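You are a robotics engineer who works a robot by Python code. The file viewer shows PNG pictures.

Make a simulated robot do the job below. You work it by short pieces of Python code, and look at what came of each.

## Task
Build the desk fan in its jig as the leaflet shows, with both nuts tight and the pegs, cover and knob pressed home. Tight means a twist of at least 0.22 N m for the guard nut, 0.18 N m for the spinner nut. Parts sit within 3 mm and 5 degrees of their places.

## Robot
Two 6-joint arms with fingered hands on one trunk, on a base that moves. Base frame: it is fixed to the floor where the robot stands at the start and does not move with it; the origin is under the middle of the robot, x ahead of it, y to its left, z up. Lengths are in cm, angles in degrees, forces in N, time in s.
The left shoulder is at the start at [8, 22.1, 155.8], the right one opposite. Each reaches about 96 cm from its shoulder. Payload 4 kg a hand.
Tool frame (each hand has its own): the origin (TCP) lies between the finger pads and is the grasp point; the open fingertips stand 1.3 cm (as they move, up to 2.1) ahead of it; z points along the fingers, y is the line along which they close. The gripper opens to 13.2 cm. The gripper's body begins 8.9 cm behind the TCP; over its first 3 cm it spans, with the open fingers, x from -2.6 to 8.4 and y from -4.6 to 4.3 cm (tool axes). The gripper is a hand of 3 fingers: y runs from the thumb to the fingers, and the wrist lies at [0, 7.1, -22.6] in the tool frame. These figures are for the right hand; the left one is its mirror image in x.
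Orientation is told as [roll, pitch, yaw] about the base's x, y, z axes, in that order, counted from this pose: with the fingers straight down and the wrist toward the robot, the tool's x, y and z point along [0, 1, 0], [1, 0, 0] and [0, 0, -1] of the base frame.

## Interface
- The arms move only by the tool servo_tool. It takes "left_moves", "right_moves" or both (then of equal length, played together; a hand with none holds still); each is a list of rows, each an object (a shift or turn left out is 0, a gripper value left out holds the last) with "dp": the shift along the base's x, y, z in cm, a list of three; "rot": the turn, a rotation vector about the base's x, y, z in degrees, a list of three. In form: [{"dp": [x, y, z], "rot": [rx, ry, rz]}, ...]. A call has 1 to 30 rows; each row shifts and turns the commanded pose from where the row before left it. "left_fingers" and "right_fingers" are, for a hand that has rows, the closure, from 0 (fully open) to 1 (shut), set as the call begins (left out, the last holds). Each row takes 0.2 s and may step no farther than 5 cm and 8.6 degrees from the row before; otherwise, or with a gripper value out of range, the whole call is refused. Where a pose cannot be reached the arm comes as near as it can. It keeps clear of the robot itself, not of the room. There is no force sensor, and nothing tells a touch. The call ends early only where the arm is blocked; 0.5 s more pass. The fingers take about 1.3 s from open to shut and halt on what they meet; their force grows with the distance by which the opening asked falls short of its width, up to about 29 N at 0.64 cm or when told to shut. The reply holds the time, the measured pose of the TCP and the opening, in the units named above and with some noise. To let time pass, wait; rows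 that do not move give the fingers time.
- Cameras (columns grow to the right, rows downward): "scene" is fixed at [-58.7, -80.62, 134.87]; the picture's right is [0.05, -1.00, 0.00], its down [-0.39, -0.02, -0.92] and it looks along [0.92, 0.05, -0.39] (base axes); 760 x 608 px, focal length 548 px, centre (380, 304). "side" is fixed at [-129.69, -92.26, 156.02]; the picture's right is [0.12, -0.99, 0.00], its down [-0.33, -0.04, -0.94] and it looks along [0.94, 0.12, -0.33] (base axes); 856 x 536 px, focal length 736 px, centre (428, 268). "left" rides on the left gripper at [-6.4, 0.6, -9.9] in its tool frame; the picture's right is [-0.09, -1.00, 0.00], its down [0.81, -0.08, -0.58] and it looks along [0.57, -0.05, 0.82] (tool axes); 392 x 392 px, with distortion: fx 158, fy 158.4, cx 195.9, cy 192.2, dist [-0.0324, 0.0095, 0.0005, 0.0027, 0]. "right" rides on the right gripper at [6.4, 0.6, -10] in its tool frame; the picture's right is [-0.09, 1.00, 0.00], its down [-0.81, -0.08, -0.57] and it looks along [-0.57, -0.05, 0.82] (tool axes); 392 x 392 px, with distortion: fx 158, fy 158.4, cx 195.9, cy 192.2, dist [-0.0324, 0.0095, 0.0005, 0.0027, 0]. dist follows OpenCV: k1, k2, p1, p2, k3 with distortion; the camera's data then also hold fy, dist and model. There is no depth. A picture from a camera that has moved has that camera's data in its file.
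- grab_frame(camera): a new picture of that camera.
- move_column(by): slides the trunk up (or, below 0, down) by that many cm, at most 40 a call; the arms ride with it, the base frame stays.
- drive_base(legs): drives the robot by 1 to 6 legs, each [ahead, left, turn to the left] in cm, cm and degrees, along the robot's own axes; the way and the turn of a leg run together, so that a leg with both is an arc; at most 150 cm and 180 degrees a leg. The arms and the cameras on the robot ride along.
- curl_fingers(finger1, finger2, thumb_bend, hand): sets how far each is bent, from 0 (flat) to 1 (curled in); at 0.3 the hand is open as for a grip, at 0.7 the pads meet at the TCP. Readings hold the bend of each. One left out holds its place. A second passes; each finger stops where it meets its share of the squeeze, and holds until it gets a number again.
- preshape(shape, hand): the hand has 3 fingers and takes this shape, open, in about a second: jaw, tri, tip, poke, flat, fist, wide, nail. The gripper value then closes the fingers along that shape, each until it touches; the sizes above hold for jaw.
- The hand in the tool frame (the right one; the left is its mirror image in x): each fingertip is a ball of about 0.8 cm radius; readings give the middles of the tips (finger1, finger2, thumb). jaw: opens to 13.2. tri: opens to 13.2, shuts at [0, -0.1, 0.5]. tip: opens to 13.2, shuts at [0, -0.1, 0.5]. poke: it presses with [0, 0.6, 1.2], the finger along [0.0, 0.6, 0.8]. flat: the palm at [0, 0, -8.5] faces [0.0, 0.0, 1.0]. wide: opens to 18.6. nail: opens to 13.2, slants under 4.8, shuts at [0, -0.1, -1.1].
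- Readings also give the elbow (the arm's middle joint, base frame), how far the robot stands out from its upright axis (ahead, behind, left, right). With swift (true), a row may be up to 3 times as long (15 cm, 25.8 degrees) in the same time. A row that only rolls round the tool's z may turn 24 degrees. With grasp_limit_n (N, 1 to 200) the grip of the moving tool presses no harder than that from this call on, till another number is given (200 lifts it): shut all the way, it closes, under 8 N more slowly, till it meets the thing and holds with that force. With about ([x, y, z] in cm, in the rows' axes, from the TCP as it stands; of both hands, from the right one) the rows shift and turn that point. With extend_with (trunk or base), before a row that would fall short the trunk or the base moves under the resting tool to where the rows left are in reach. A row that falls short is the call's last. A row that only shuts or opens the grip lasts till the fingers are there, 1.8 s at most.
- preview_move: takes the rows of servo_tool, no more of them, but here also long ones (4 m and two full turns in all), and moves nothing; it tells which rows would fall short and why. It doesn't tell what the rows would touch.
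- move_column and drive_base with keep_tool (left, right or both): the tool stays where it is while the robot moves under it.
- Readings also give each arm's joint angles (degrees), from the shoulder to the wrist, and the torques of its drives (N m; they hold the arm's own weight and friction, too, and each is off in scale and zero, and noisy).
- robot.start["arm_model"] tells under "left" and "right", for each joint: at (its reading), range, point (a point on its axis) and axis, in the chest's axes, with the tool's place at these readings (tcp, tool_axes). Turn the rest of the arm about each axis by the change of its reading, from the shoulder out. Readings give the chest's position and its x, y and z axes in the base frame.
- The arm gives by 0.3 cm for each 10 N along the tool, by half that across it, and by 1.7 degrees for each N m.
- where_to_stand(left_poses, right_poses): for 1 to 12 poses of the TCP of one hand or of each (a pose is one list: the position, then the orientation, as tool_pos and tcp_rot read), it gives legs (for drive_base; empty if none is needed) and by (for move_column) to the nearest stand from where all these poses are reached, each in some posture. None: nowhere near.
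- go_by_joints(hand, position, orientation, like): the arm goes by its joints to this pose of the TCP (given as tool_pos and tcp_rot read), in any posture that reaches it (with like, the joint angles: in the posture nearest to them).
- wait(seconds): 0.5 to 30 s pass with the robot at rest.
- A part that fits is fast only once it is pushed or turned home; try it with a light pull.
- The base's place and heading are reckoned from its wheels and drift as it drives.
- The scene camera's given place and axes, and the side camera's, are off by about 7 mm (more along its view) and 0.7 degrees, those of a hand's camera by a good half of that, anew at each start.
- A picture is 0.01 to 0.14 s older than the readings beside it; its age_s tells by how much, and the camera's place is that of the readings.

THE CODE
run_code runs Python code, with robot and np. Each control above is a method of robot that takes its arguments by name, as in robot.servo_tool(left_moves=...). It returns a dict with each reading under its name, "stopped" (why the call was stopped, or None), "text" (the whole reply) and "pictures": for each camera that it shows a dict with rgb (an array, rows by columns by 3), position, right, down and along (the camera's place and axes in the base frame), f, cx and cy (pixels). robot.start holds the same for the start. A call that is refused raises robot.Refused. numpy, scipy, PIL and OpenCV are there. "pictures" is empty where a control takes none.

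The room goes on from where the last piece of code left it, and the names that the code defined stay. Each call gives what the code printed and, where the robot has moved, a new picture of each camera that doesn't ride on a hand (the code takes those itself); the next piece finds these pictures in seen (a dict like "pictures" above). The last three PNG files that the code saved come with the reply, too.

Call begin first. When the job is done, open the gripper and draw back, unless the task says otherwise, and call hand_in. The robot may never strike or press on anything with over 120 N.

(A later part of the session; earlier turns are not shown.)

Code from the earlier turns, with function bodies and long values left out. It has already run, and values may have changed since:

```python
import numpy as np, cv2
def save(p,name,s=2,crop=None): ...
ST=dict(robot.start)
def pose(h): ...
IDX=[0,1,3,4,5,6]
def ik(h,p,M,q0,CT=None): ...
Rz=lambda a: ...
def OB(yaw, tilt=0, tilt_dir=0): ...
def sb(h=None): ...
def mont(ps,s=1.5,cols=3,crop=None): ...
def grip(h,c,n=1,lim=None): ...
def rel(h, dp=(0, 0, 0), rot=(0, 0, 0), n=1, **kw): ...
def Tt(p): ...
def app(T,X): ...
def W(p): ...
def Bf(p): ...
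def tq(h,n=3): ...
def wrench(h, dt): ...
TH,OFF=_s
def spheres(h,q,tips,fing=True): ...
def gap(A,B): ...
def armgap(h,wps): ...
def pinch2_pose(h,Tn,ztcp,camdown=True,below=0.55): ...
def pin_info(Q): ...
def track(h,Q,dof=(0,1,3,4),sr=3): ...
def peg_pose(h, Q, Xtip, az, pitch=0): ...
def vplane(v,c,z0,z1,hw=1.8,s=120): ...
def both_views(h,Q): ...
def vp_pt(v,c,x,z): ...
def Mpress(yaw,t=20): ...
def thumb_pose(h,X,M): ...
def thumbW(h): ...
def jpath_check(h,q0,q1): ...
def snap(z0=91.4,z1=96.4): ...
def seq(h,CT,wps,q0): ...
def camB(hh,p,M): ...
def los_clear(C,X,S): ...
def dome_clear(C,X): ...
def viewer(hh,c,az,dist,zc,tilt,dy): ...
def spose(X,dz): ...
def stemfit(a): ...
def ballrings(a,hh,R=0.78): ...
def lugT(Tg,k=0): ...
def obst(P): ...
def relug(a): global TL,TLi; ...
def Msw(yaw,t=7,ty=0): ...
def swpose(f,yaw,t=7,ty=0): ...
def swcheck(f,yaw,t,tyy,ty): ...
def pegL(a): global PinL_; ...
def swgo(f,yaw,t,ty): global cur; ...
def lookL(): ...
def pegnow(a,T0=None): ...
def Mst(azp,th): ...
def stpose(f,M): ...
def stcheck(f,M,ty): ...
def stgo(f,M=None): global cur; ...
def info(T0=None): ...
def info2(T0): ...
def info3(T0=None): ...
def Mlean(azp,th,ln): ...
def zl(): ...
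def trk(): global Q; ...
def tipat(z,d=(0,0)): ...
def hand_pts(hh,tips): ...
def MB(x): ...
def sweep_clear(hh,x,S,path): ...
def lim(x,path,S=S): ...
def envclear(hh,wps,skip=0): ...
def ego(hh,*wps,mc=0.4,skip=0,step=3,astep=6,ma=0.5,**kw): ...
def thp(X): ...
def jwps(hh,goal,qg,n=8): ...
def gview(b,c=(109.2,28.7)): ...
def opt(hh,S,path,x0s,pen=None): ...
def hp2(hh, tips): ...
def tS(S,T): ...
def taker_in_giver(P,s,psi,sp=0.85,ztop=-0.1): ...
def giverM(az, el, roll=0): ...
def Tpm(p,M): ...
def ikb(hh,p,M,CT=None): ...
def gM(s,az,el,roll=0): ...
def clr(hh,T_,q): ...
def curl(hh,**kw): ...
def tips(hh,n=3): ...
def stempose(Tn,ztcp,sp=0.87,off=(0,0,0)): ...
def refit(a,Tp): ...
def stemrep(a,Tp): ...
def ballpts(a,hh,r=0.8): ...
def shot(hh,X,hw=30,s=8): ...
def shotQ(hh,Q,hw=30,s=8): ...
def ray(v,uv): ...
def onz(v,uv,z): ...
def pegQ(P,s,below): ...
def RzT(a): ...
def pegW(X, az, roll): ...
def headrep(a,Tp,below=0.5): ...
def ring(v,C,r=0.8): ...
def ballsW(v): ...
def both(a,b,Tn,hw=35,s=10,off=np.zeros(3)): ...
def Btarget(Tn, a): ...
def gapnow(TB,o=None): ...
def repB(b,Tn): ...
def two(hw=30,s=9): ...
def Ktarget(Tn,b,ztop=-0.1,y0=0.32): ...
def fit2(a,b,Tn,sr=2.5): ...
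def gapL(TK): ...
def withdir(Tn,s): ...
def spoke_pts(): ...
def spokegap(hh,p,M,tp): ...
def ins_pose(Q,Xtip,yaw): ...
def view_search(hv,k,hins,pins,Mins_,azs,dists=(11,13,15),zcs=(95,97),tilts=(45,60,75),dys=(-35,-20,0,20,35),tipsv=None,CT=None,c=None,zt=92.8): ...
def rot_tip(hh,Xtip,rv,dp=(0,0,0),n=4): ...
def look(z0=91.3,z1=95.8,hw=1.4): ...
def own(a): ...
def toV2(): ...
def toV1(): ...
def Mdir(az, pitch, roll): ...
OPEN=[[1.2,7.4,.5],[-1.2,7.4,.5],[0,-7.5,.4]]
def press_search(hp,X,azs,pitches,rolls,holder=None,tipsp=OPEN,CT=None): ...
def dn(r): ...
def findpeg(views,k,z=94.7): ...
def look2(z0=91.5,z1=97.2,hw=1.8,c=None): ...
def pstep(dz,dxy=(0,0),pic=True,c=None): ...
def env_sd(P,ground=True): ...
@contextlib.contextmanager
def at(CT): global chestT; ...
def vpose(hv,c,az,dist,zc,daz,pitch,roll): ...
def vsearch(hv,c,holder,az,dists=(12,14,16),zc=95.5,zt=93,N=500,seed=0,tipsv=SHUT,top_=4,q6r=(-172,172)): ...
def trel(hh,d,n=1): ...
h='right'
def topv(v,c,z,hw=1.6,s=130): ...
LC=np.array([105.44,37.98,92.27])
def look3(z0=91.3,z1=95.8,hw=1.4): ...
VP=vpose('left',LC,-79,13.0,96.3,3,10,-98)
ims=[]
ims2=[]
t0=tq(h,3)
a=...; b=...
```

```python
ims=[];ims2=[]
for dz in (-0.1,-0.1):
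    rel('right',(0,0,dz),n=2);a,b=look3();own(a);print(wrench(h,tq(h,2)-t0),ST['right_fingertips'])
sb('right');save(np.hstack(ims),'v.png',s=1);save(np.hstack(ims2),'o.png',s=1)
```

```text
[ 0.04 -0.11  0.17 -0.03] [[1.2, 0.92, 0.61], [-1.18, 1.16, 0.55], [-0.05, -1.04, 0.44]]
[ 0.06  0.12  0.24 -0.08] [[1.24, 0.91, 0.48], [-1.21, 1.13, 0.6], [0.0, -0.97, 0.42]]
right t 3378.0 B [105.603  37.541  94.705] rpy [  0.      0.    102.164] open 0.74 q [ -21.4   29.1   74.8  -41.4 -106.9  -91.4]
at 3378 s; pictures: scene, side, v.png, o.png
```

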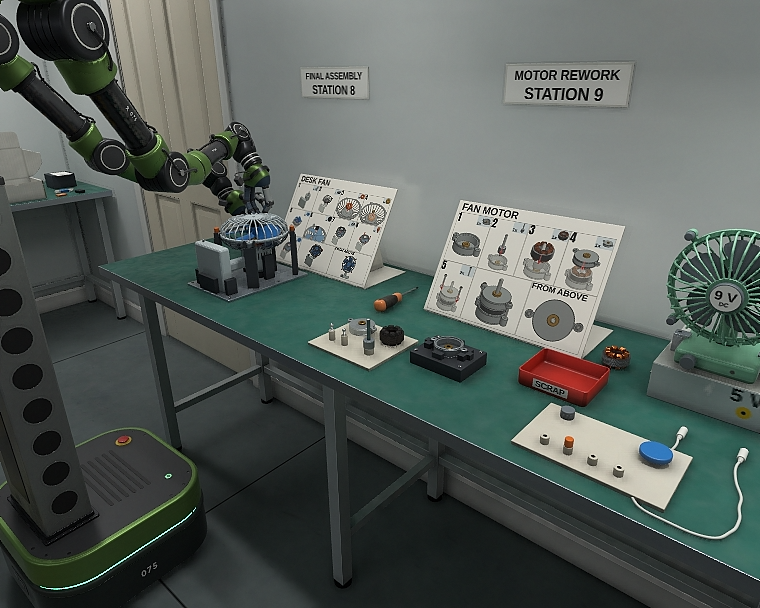

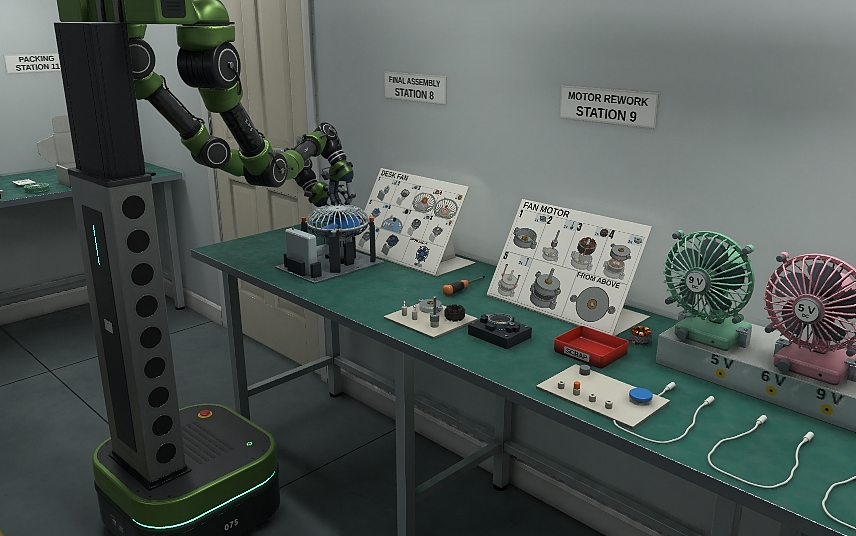

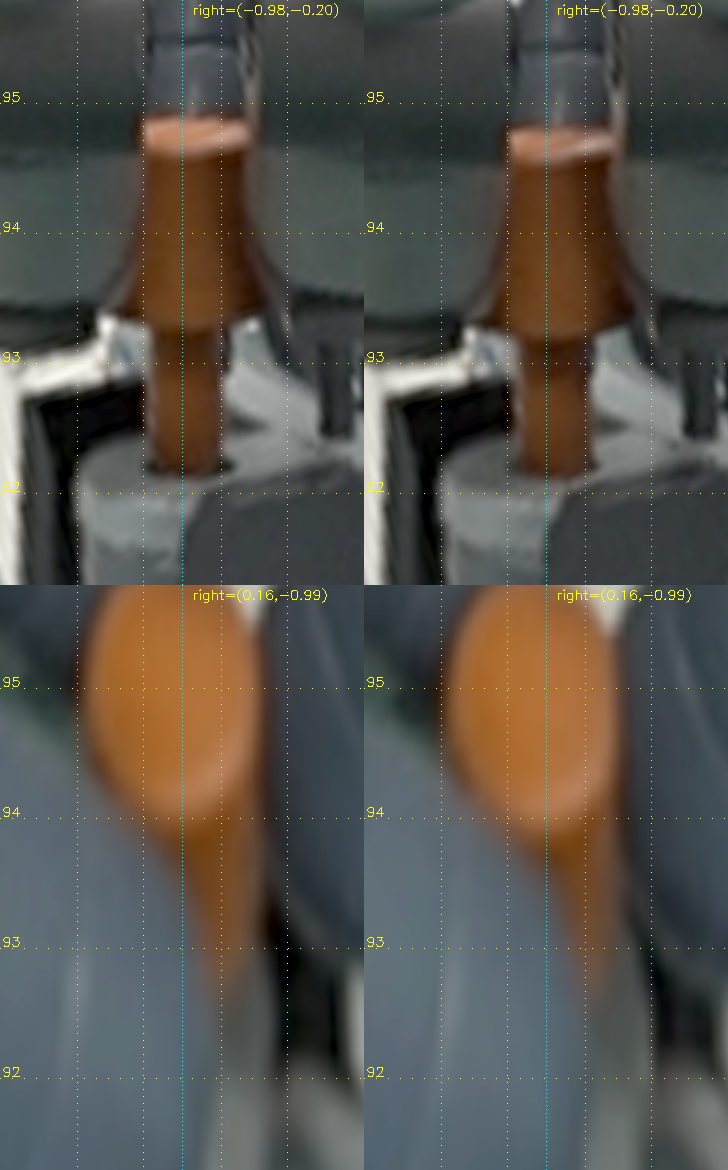

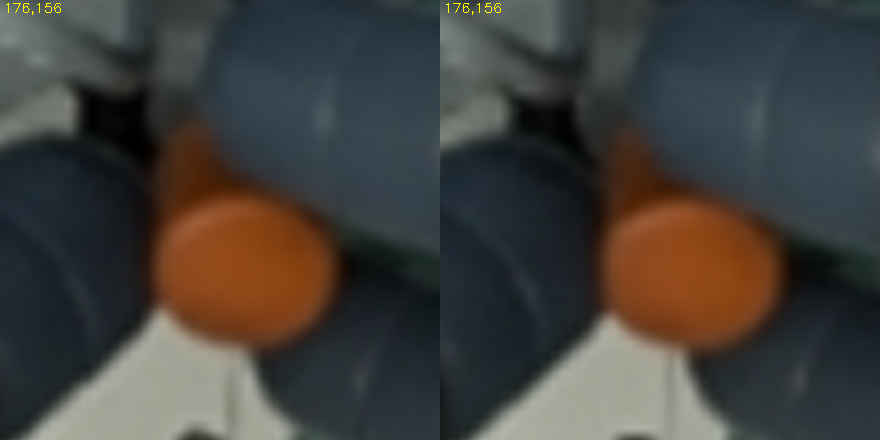

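```python
ims=[];ims2=[]
for f,t in ((0.688,0.695),(0.683,0.69)):
    r=curl(h,finger1=f,finger2=f,thumb_bend=t);a,b=look3();own(a);print(ST['right_fingertips'],ST['right_opening'])
save(np.hstack(ims),'v.png',s=1);save(np.hstack(ims2),'o.png',s=1)
```

```text
[[1.22, 1.07, 0.56], [-1.23, 1.1, 0.62], [-0.07, -1.14, 0.38]] 1.04
[[1.22, 1.07, 0.56], [-1.23, 1.21, 0.63], [-0.09, -1.04, 0.38]] 0.97
at 3381 s; pictures: scene, side, v.png, o.png
```

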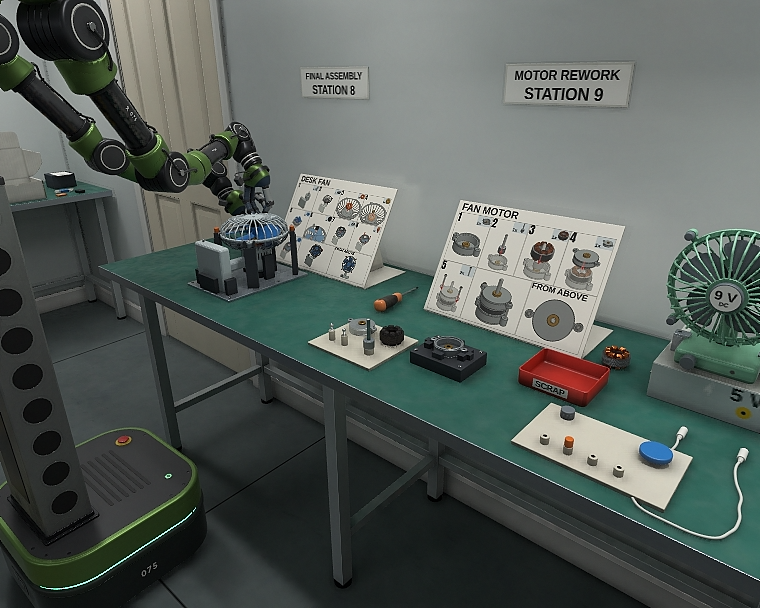

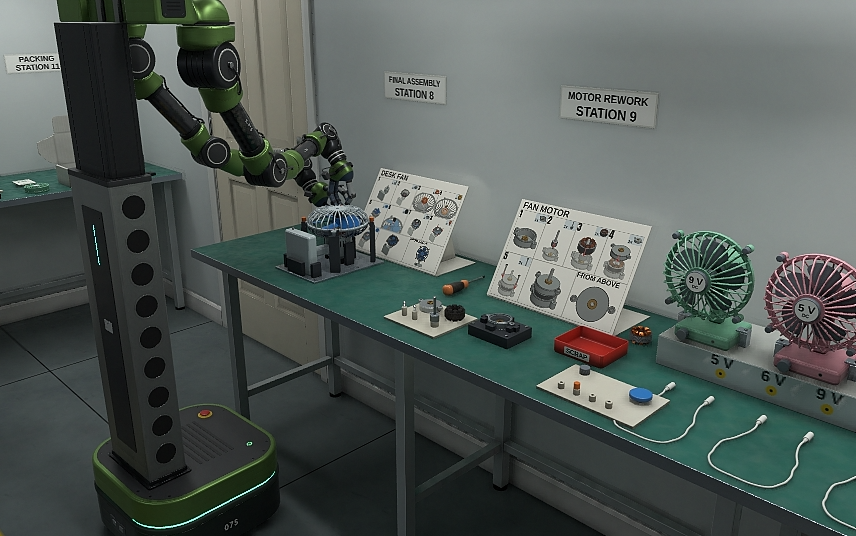

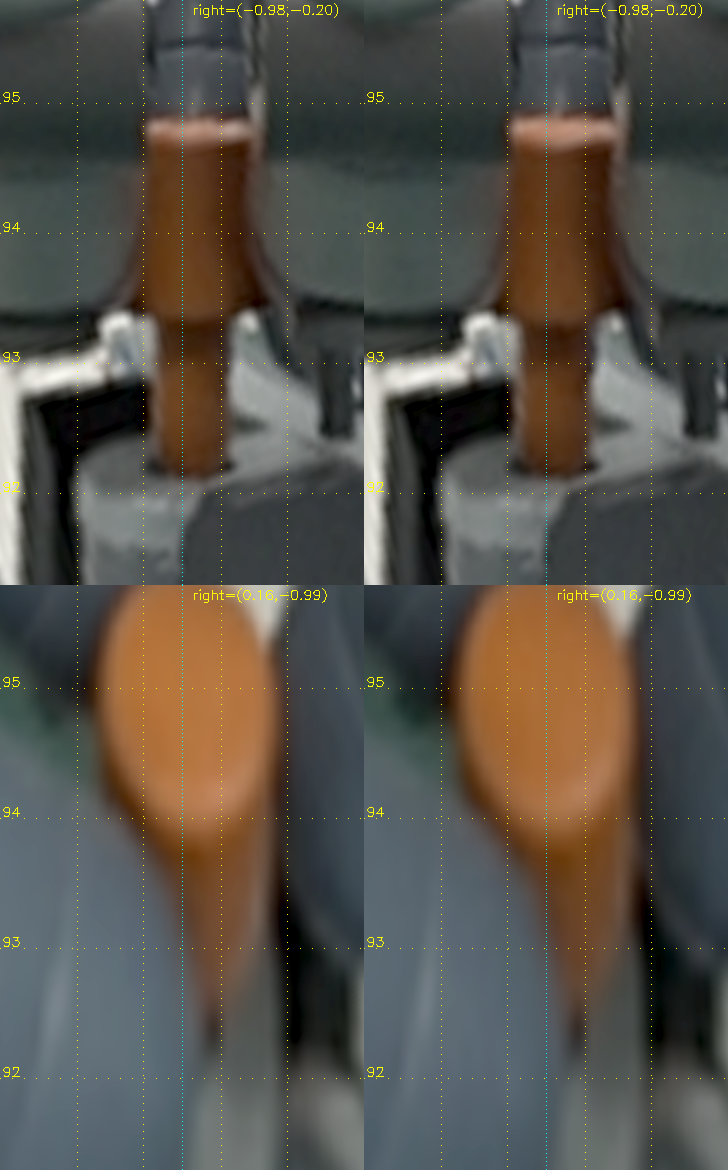

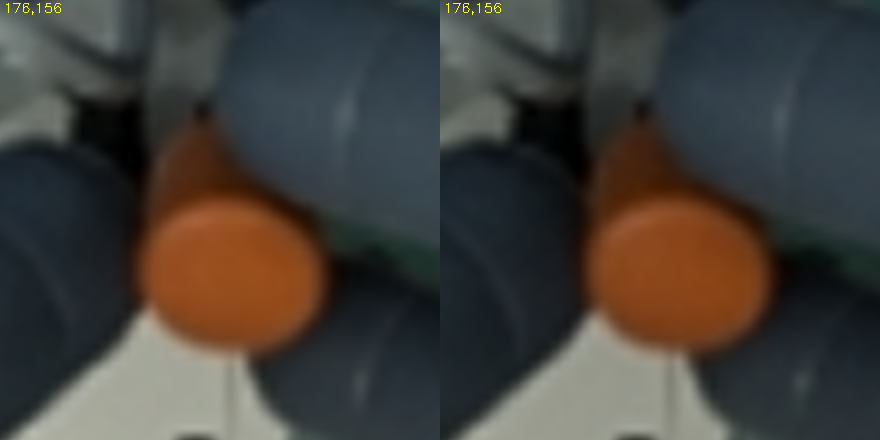

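```python
ims=[];ims2=[]
ey=np.array([-0.2,0.98,0]);er=np.array([-0.98,-0.2,0])
for d in (0.07*ey-0.04*er,0.07*ey):
    rel(h,d,n=2);a,b=look3();own(a)
save(np.hstack(ims),'v.png',s=1);save(np.hstack(ims2),'o.png',s=1)
```

```text
at 3383 s; pictures: scene, side, v.png, o.png
```

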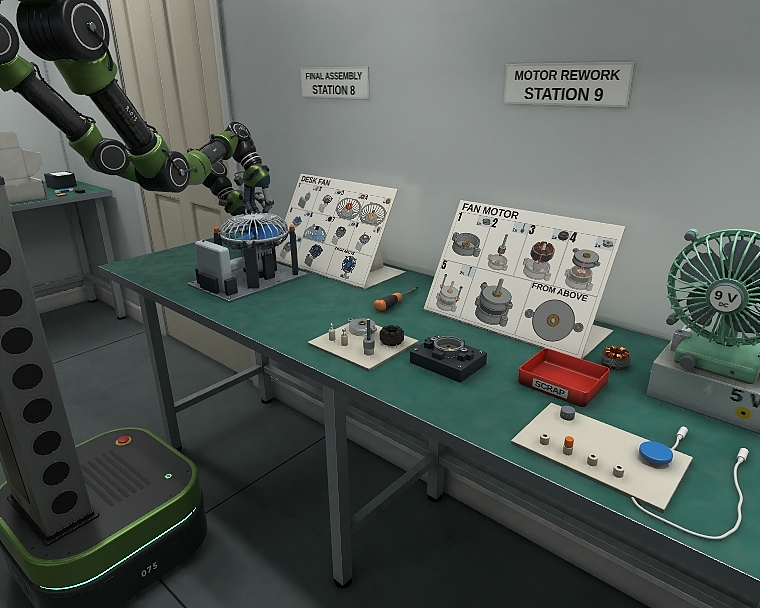

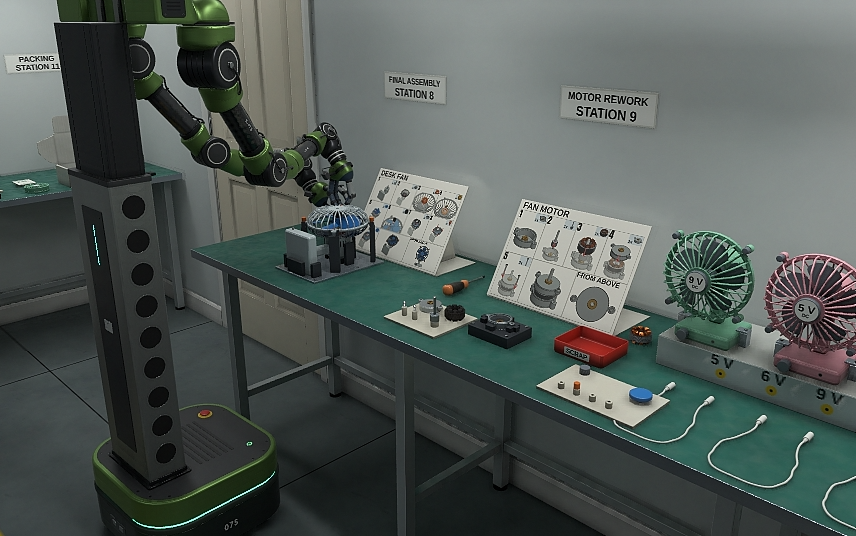

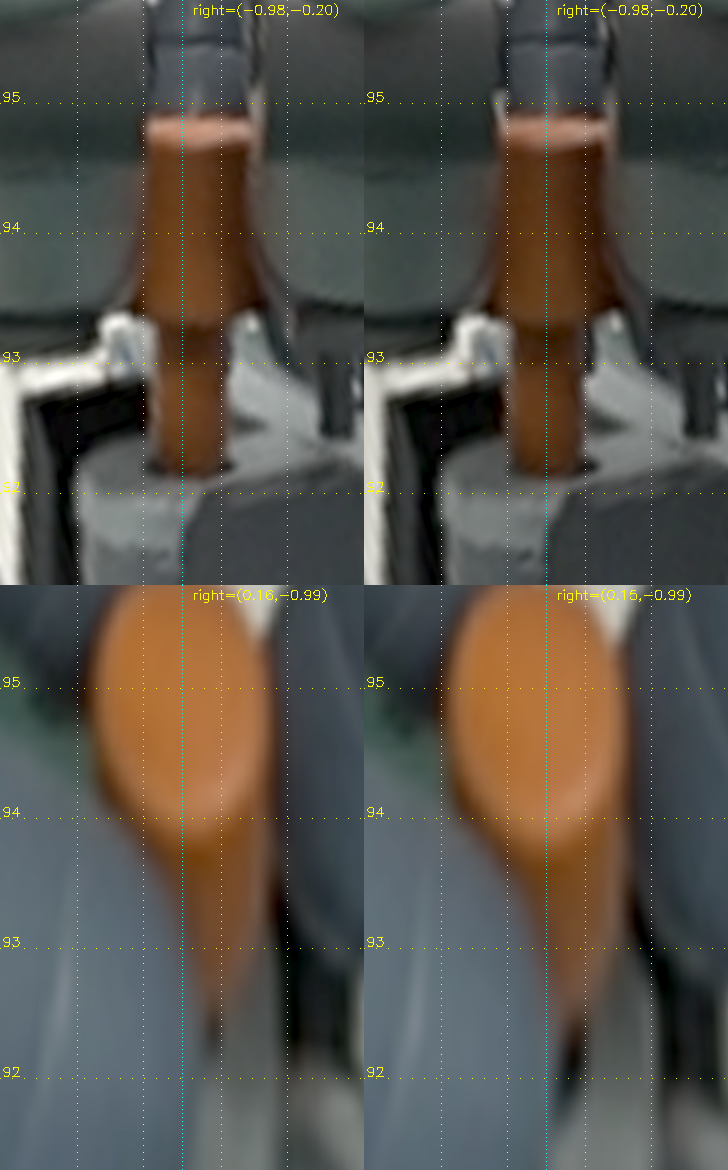

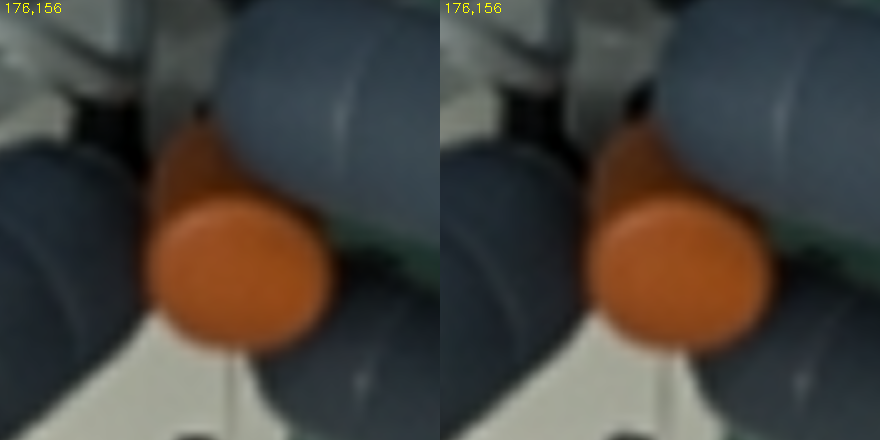

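```python
ims=[];ims2=[]
for d in (0.04*er-0.02*ey+[0,0,-0.08],[0,0,-0.1]):
    rel(h,d,n=2);a,b=look3();own(a);print(ST['right_fingertips'])
save(np.hstack(ims),'v.png',s=1);save(np.hstack(ims2),'o.png',s=1)
```

```text
[[1.22, 1.07, 0.56], [-1.23, 1.21, 0.63], [-0.09, -1.04, 0.38]]
[[1.22, 1.07, 0.56], [-1.23, 1.21, 0.63], [-0.09, -1.04, 0.38]]
at 3385 s; pictures: scene, side, v.png, o.png
```

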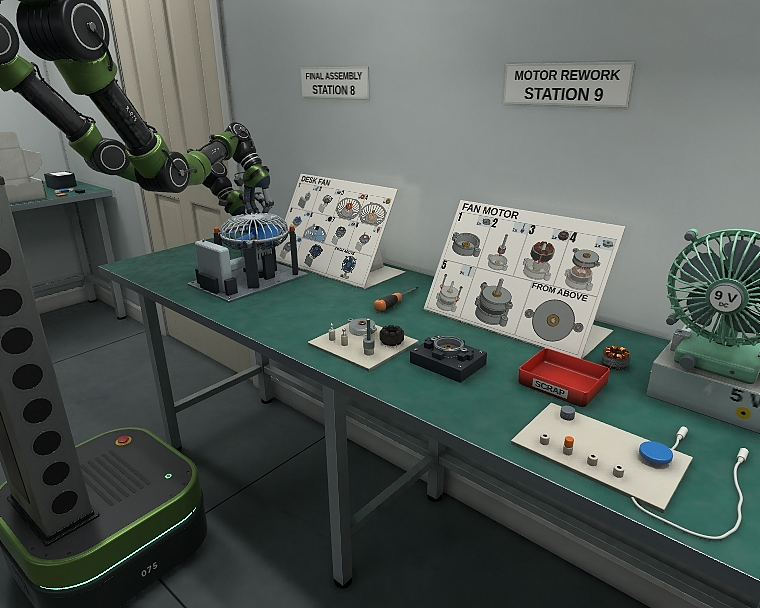

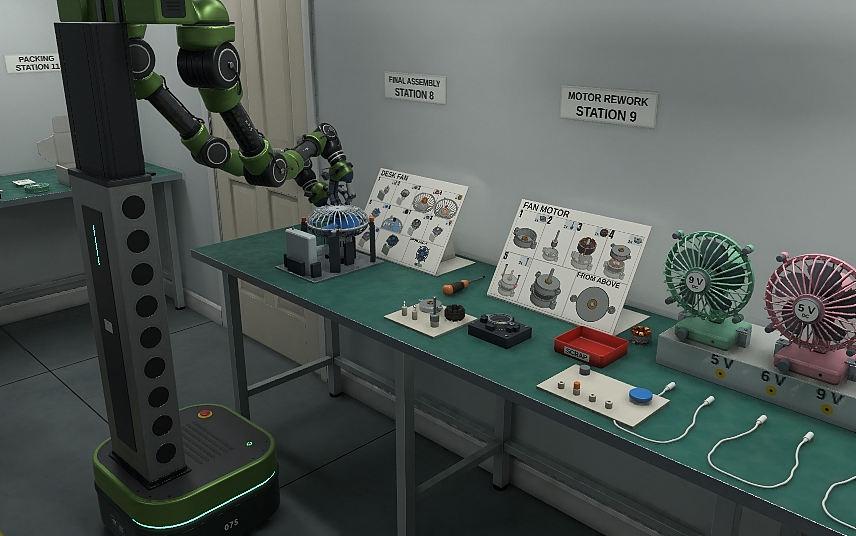

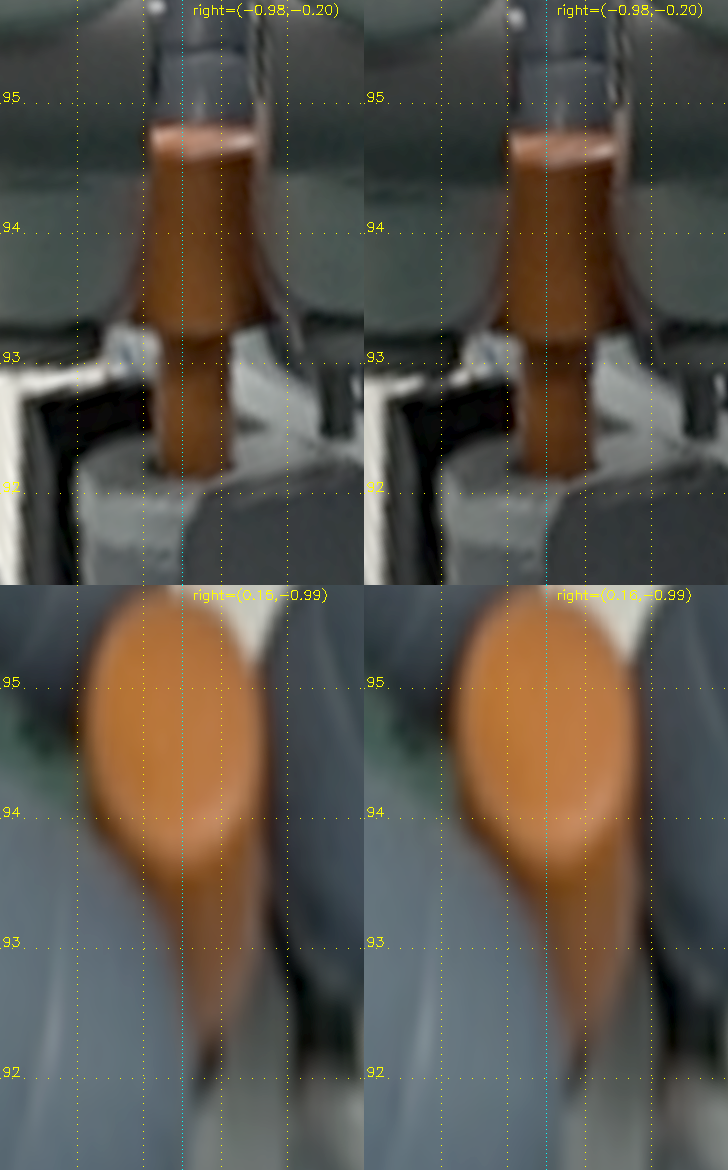

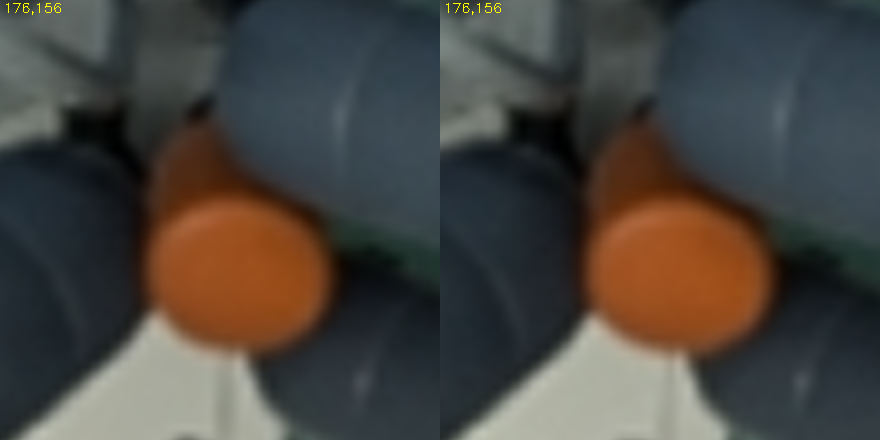

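```python
ims=[];ims2=[]
for d in (-0.02*er+[0,0,-0.1],[0,0,-0.1]):
    rel(h,d,n=2);a,b=look3();own(a);print(ST['right_fingertips'],wrench(h,tq(h,2)-t0))
save(np.hstack(ims),'v.png',s=1);save(np.hstack(ims2),'o.png',s=1)
```

```text
[[1.22, 1.07, 0.56], [-1.23, 1.21, 0.63], [-0.09, -1.04, 0.38]] [ 0.17  0.27  1.35 -0.07]
[[1.22, 1.07, 0.56], [-1.23, 1.21, 0.63], [-0.09, -1.04, 0.38]] [ 0.44 -0.11  0.64 -0.05]
at 3389 s; pictures: scene, side, v.png, o.png
```

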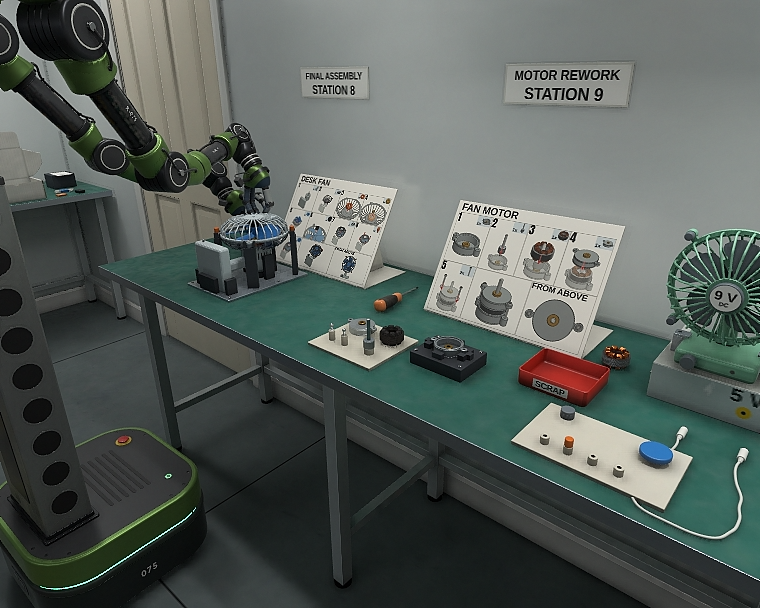

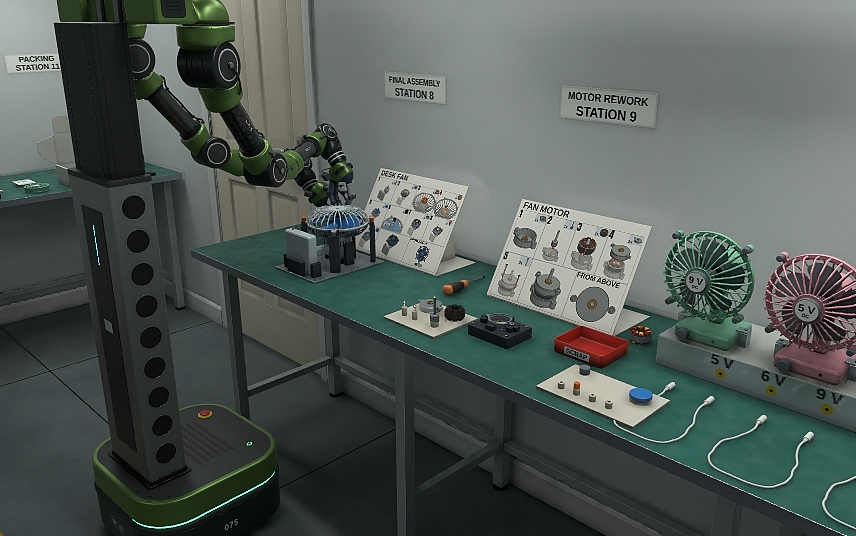

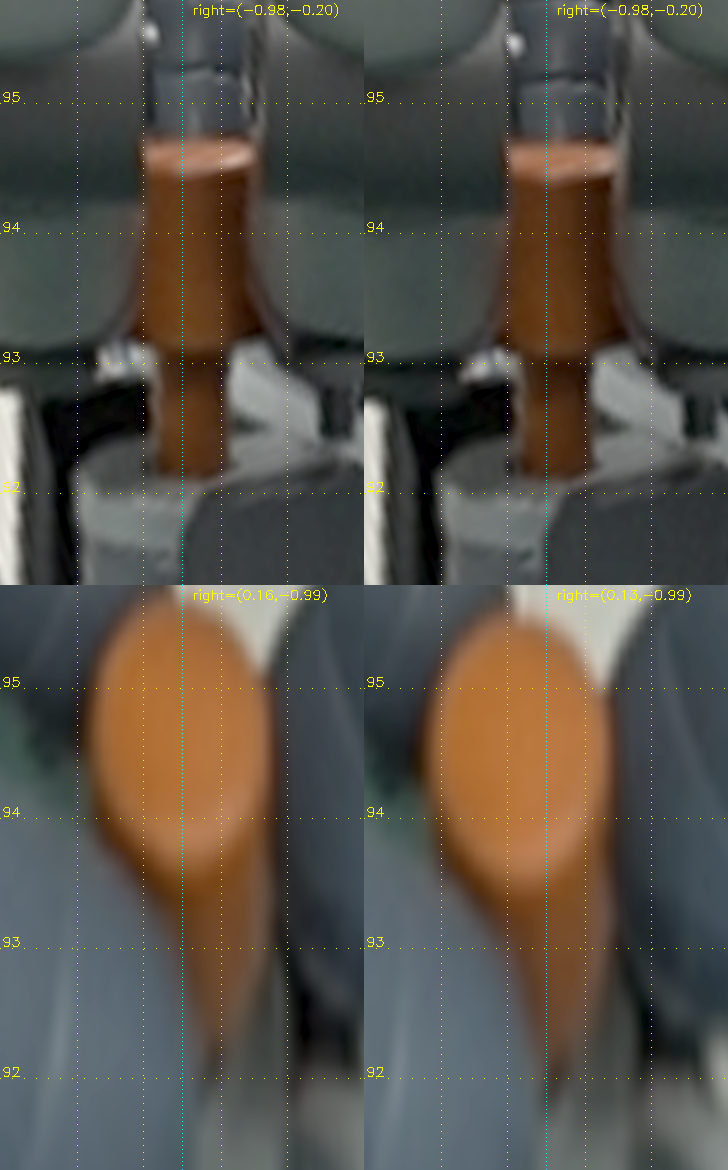

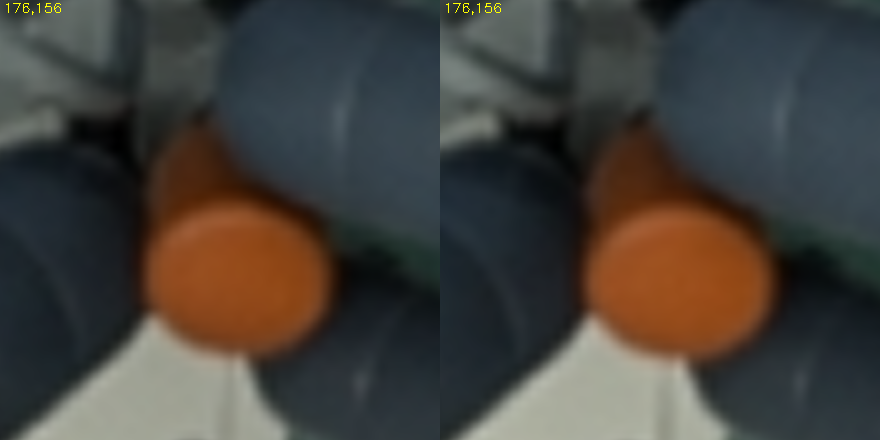

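```python
ims=[];ims2=[]
for f,t in ((0.678,0.686),(0.672,0.68)):
    r=curl(h,finger1=f,finger2=f,thumb_bend=t);a,b=look3();own(a);print(ST['right_fingertips'],ST['right_opening'])
save(np.hstack(ims),'v.png',s=1);save(np.hstack(ims2),'o.png',s=1)
```

```text
[[1.17, 1.27, 0.49], [-1.21, 1.27, 0.69], [-0.06, -1.16, 0.45]] 1.32
[[1.17, 1.27, 0.49], [-1.21, 1.27, 0.69], [-0.06, -1.16, 0.45]] 1.32
at 3392 s; pictures: scene, side, v.png, o.png
```

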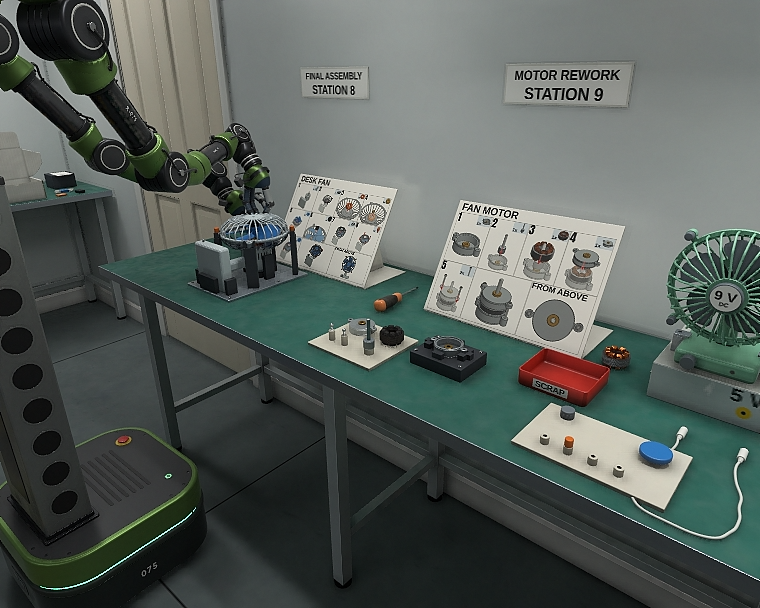

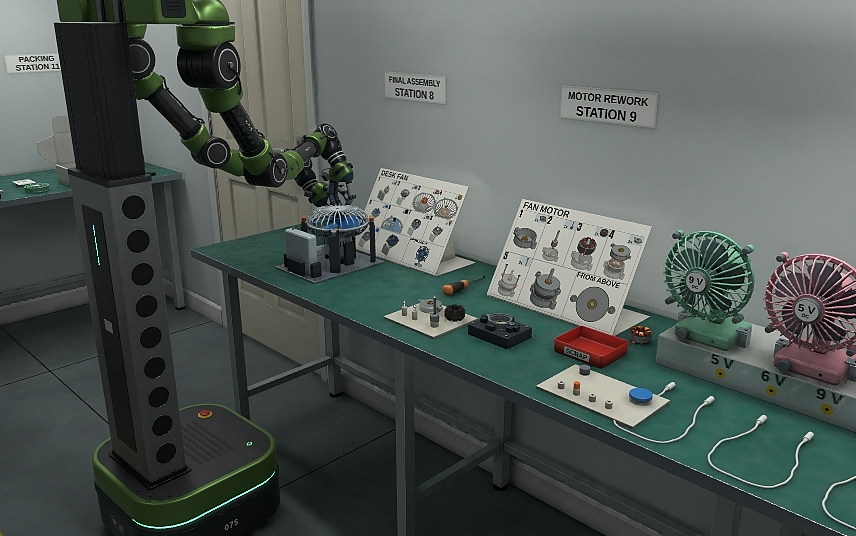

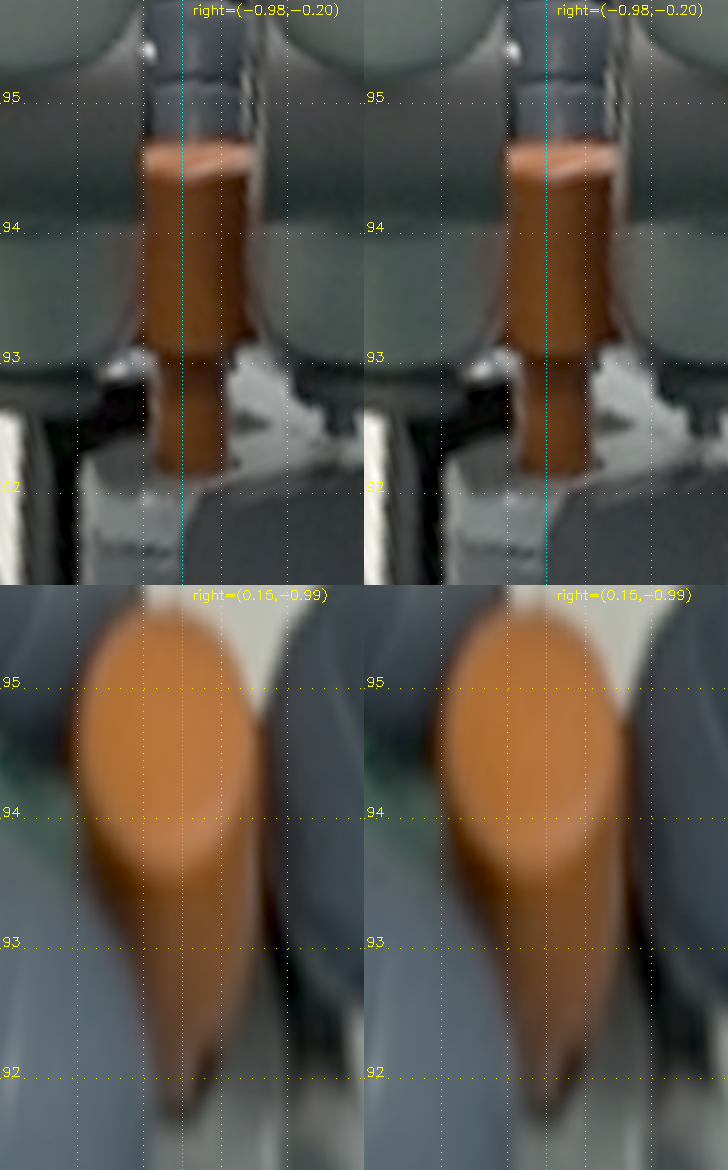

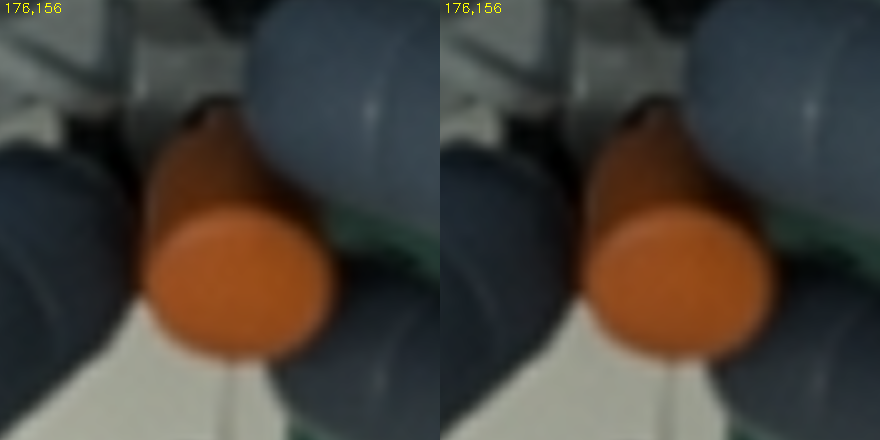

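```python
ims=[];ims2=[]
r=curl(h,finger1=0.668,finger2=0.662,thumb_bend=0.665);a,b=look3();own(a);print(ST['right_fingertips'],spokegap(h,*pose(h),ST['right_fingertips']))
rel(h,(0,0,1.0),n=4);a,b=look3();own(a)
rel(h,(0,0,2.5),n=4);a,b=look3();own(a)
Tp=findpeg([a,b],0,94.6)
save(np.hstack(ims),'v.png',s=1)
```

```text
[[1.22, 1.33, 0.56], [-1.15, 1.46, 0.61], [-0.04, -1.43, 0.49]] 0.08573434578225506
peg head centre [105.36  37.98  93.97] stem az 29.0 el -88.4 n 70 med 0.21
at 3397 s; pictures: scene, side, v.png
```

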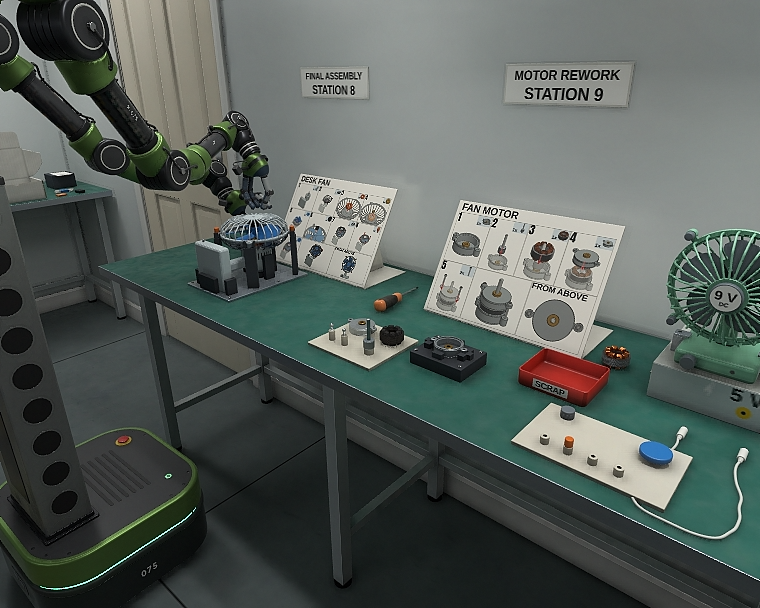

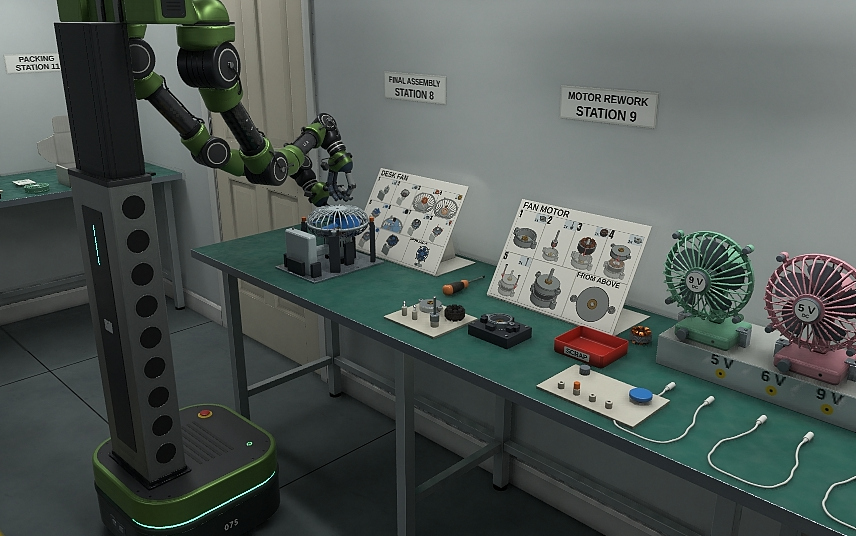

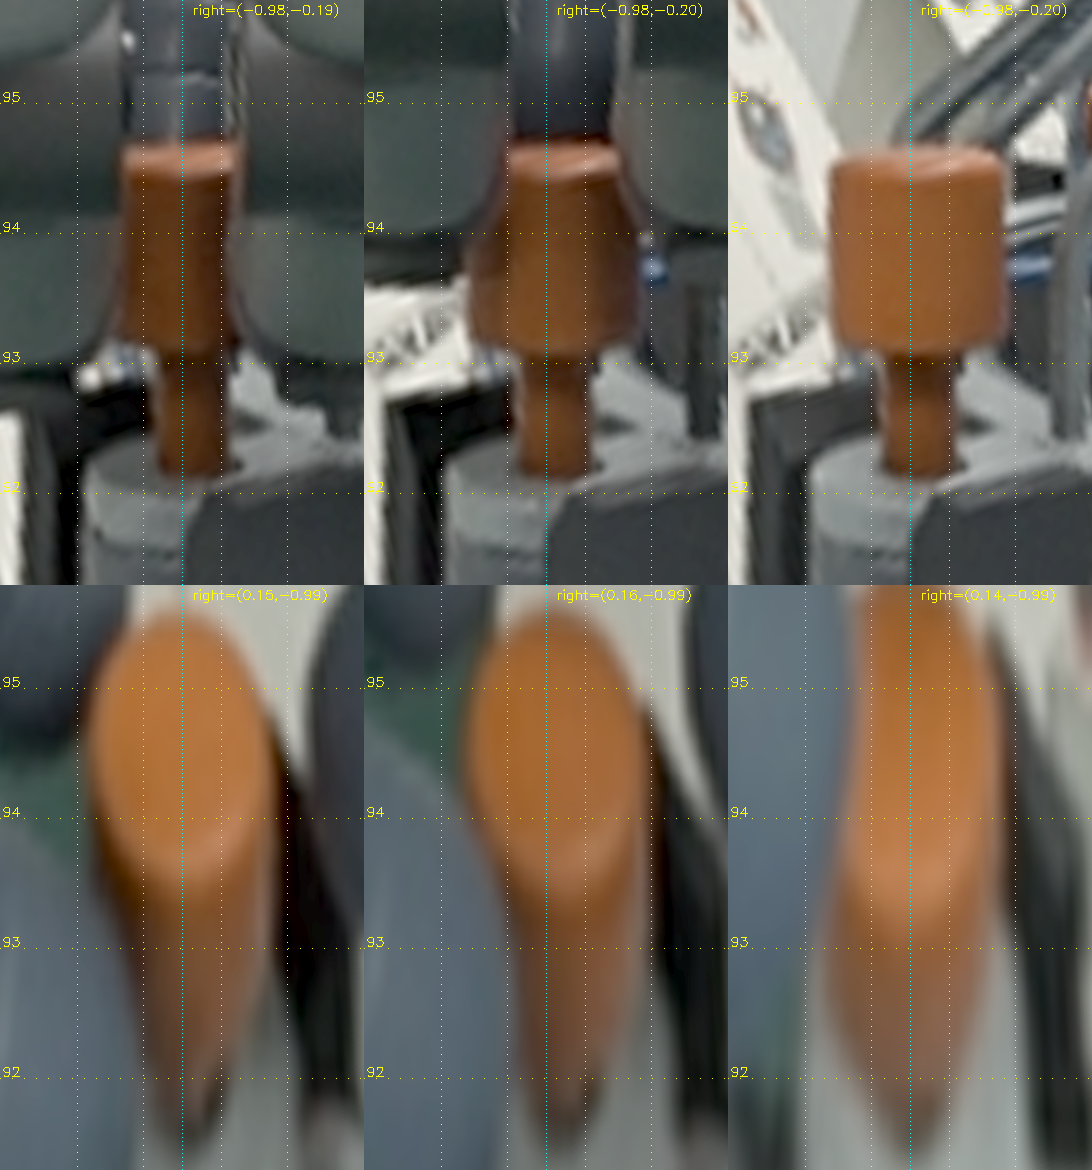

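```python
ego(h,(W([103.5,37,102]),OB(135)),step=1.5,astep=4)
PC=Bf(Tp[:3,3]);print(PC)
```

```text
hand 2.46 arm 14.05 margin 11 err 0.00 gap 4.5
[105.345  37.969  94.605]
at 3399 s; pictures: scene, side
```

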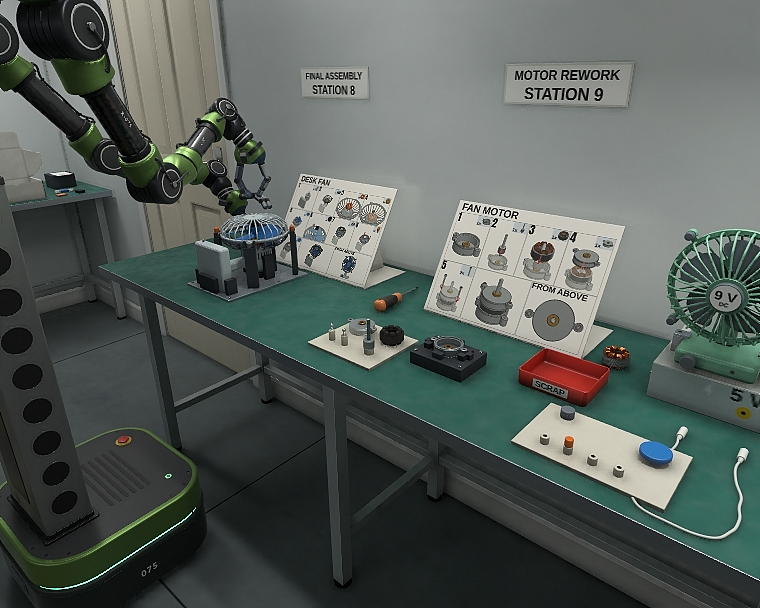

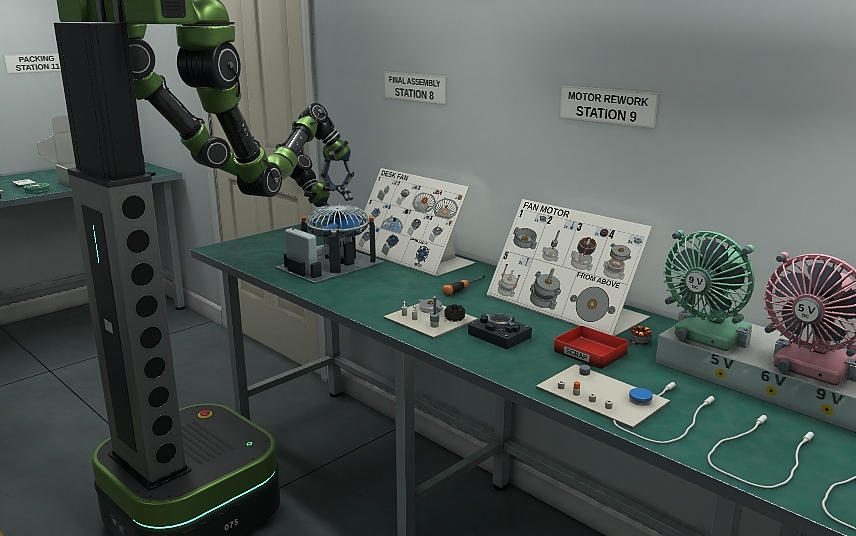

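```python
Sl=spheres('left',ST['left_joint angles'],ST['left_fingertips'])
for yw in range(150,241,10):
    for z in (94.2,):
        M=Mpress(yw);p=W([PC[0],PC[1],z])-M@np.array(OPEN[2]);q,e,mg=ik('right',p,M,ST['right_joint angles'])
        Sx=hand_pts('right',OPEN);ce=(env_sd((p+Sx[:,:3]@M.T-OFF)@Rz(TH))-Sx[:,3])
        print(yw,q[IDX].round(0),round(e,2),round(mg),'gap',round(gap(Sl,spheres('right',q,OPEN)),1),'spoke',round(spokegap('right',p,M,OPEN),2),'env',ce[3:].min().round(2))
```

```text
150 [ -19.   24.   89.  -15.  -99. -134.] 0.0 16 gap 4.0 spoke 0.42 env 2.38
160 [ -18.   23.   91.  -12.  -97. -144.] 0.0 18 gap 3.9 spoke 0.42 env 2.45
170 [ -17.   22.   92.   -9.  -96. -154.] 0.0 18 gap 3.9 spoke 0.42 env 2.51
180 [ -16.   21.   93.   -6.  -95. -164.] 0.0 8 gap 3.8 spoke 0.42 env 2.35
190 [ -15.   21.   93.   -2.  -94. -175.] 0.0 -3 gap 3.8 spoke 0.42 env 1.83
200 [ -14.   21.   93.    2.  -94. -185.] 0.0 -13 gap 3.7 spoke 0.42 env 1.62
210 [ -13.   21.   93.    6.  -95. -195.] 0.0 -23 gap 3.7 spoke 0.42 env 1.44
220 [ -12.   22.   92.    9.  -96. -205.] 0.0 -33 gap 3.7 spoke 0.42 env 1.38
230 [ -11.   22.   91.   12.  -97. -215.] 0.0 -43 gap 3.7 spoke 0.42 env 1.38
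240 [ -10.   24.   89.   15.  -99. -225.] 0.0 -53 gap 3.7 spoke 0.42 env 1.48
at 3399 s; pictures: none, as the robot has not moved
```

```python
ego(h,(W([100,38.5,103.5]),OB(150)),step=1.5,astep=4)
grip(h,0.0,n=1,lim=200);print(ST['right_fingertips'])
MP=Mpress(170)
ego(h,thumb_pose(h,W([PC[0],PC[1],99.0]),MP),step=1.5,astep=4)
ego(h,thumb_pose(h,W([PC[0],PC[1],96.6]),MP),step=1.0,astep=4,skip=3)
ims=[];a,b=look3(91.5,98,1.6);Tp=findpeg([a,b],0,94.6);print(Bf(Tp[:3,3]),Bf(thumbW(h)),Bf(app(Tt(a),np.array([ST['right_fingertips'][2]]))[0]))
n_=ims[-1].shape[0]//2;save(np.hstack([ims[-1][:n_],ims[-1][n_:]]),'v.png',s=1);save(mont([a,b],s=2,cols=2),'ab.png',s=1)
```

```text
hand 4.76 arm 15.04 margin 18 err 0.00 gap 8.6
[[1.24, 7.4, 0.46], [-1.19, 7.34, 0.49], [-0.01, -7.51, 0.38]]
hand 3.62 arm 14.58 margin 12 err 0.00 gap 5.2
hand 4.28 arm 13.91 margin 16 err 0.00 gap 4.5
peg head centre [105.38  37.87  93.95] stem az 49.2 el -88.9 n 74 med 0.28
[105.374  37.86   94.582] [105.343  37.834  96.63 ] [105.339  37.845  96.629]
at 3406 s; pictures: scene, side, v.png, ab.png
```

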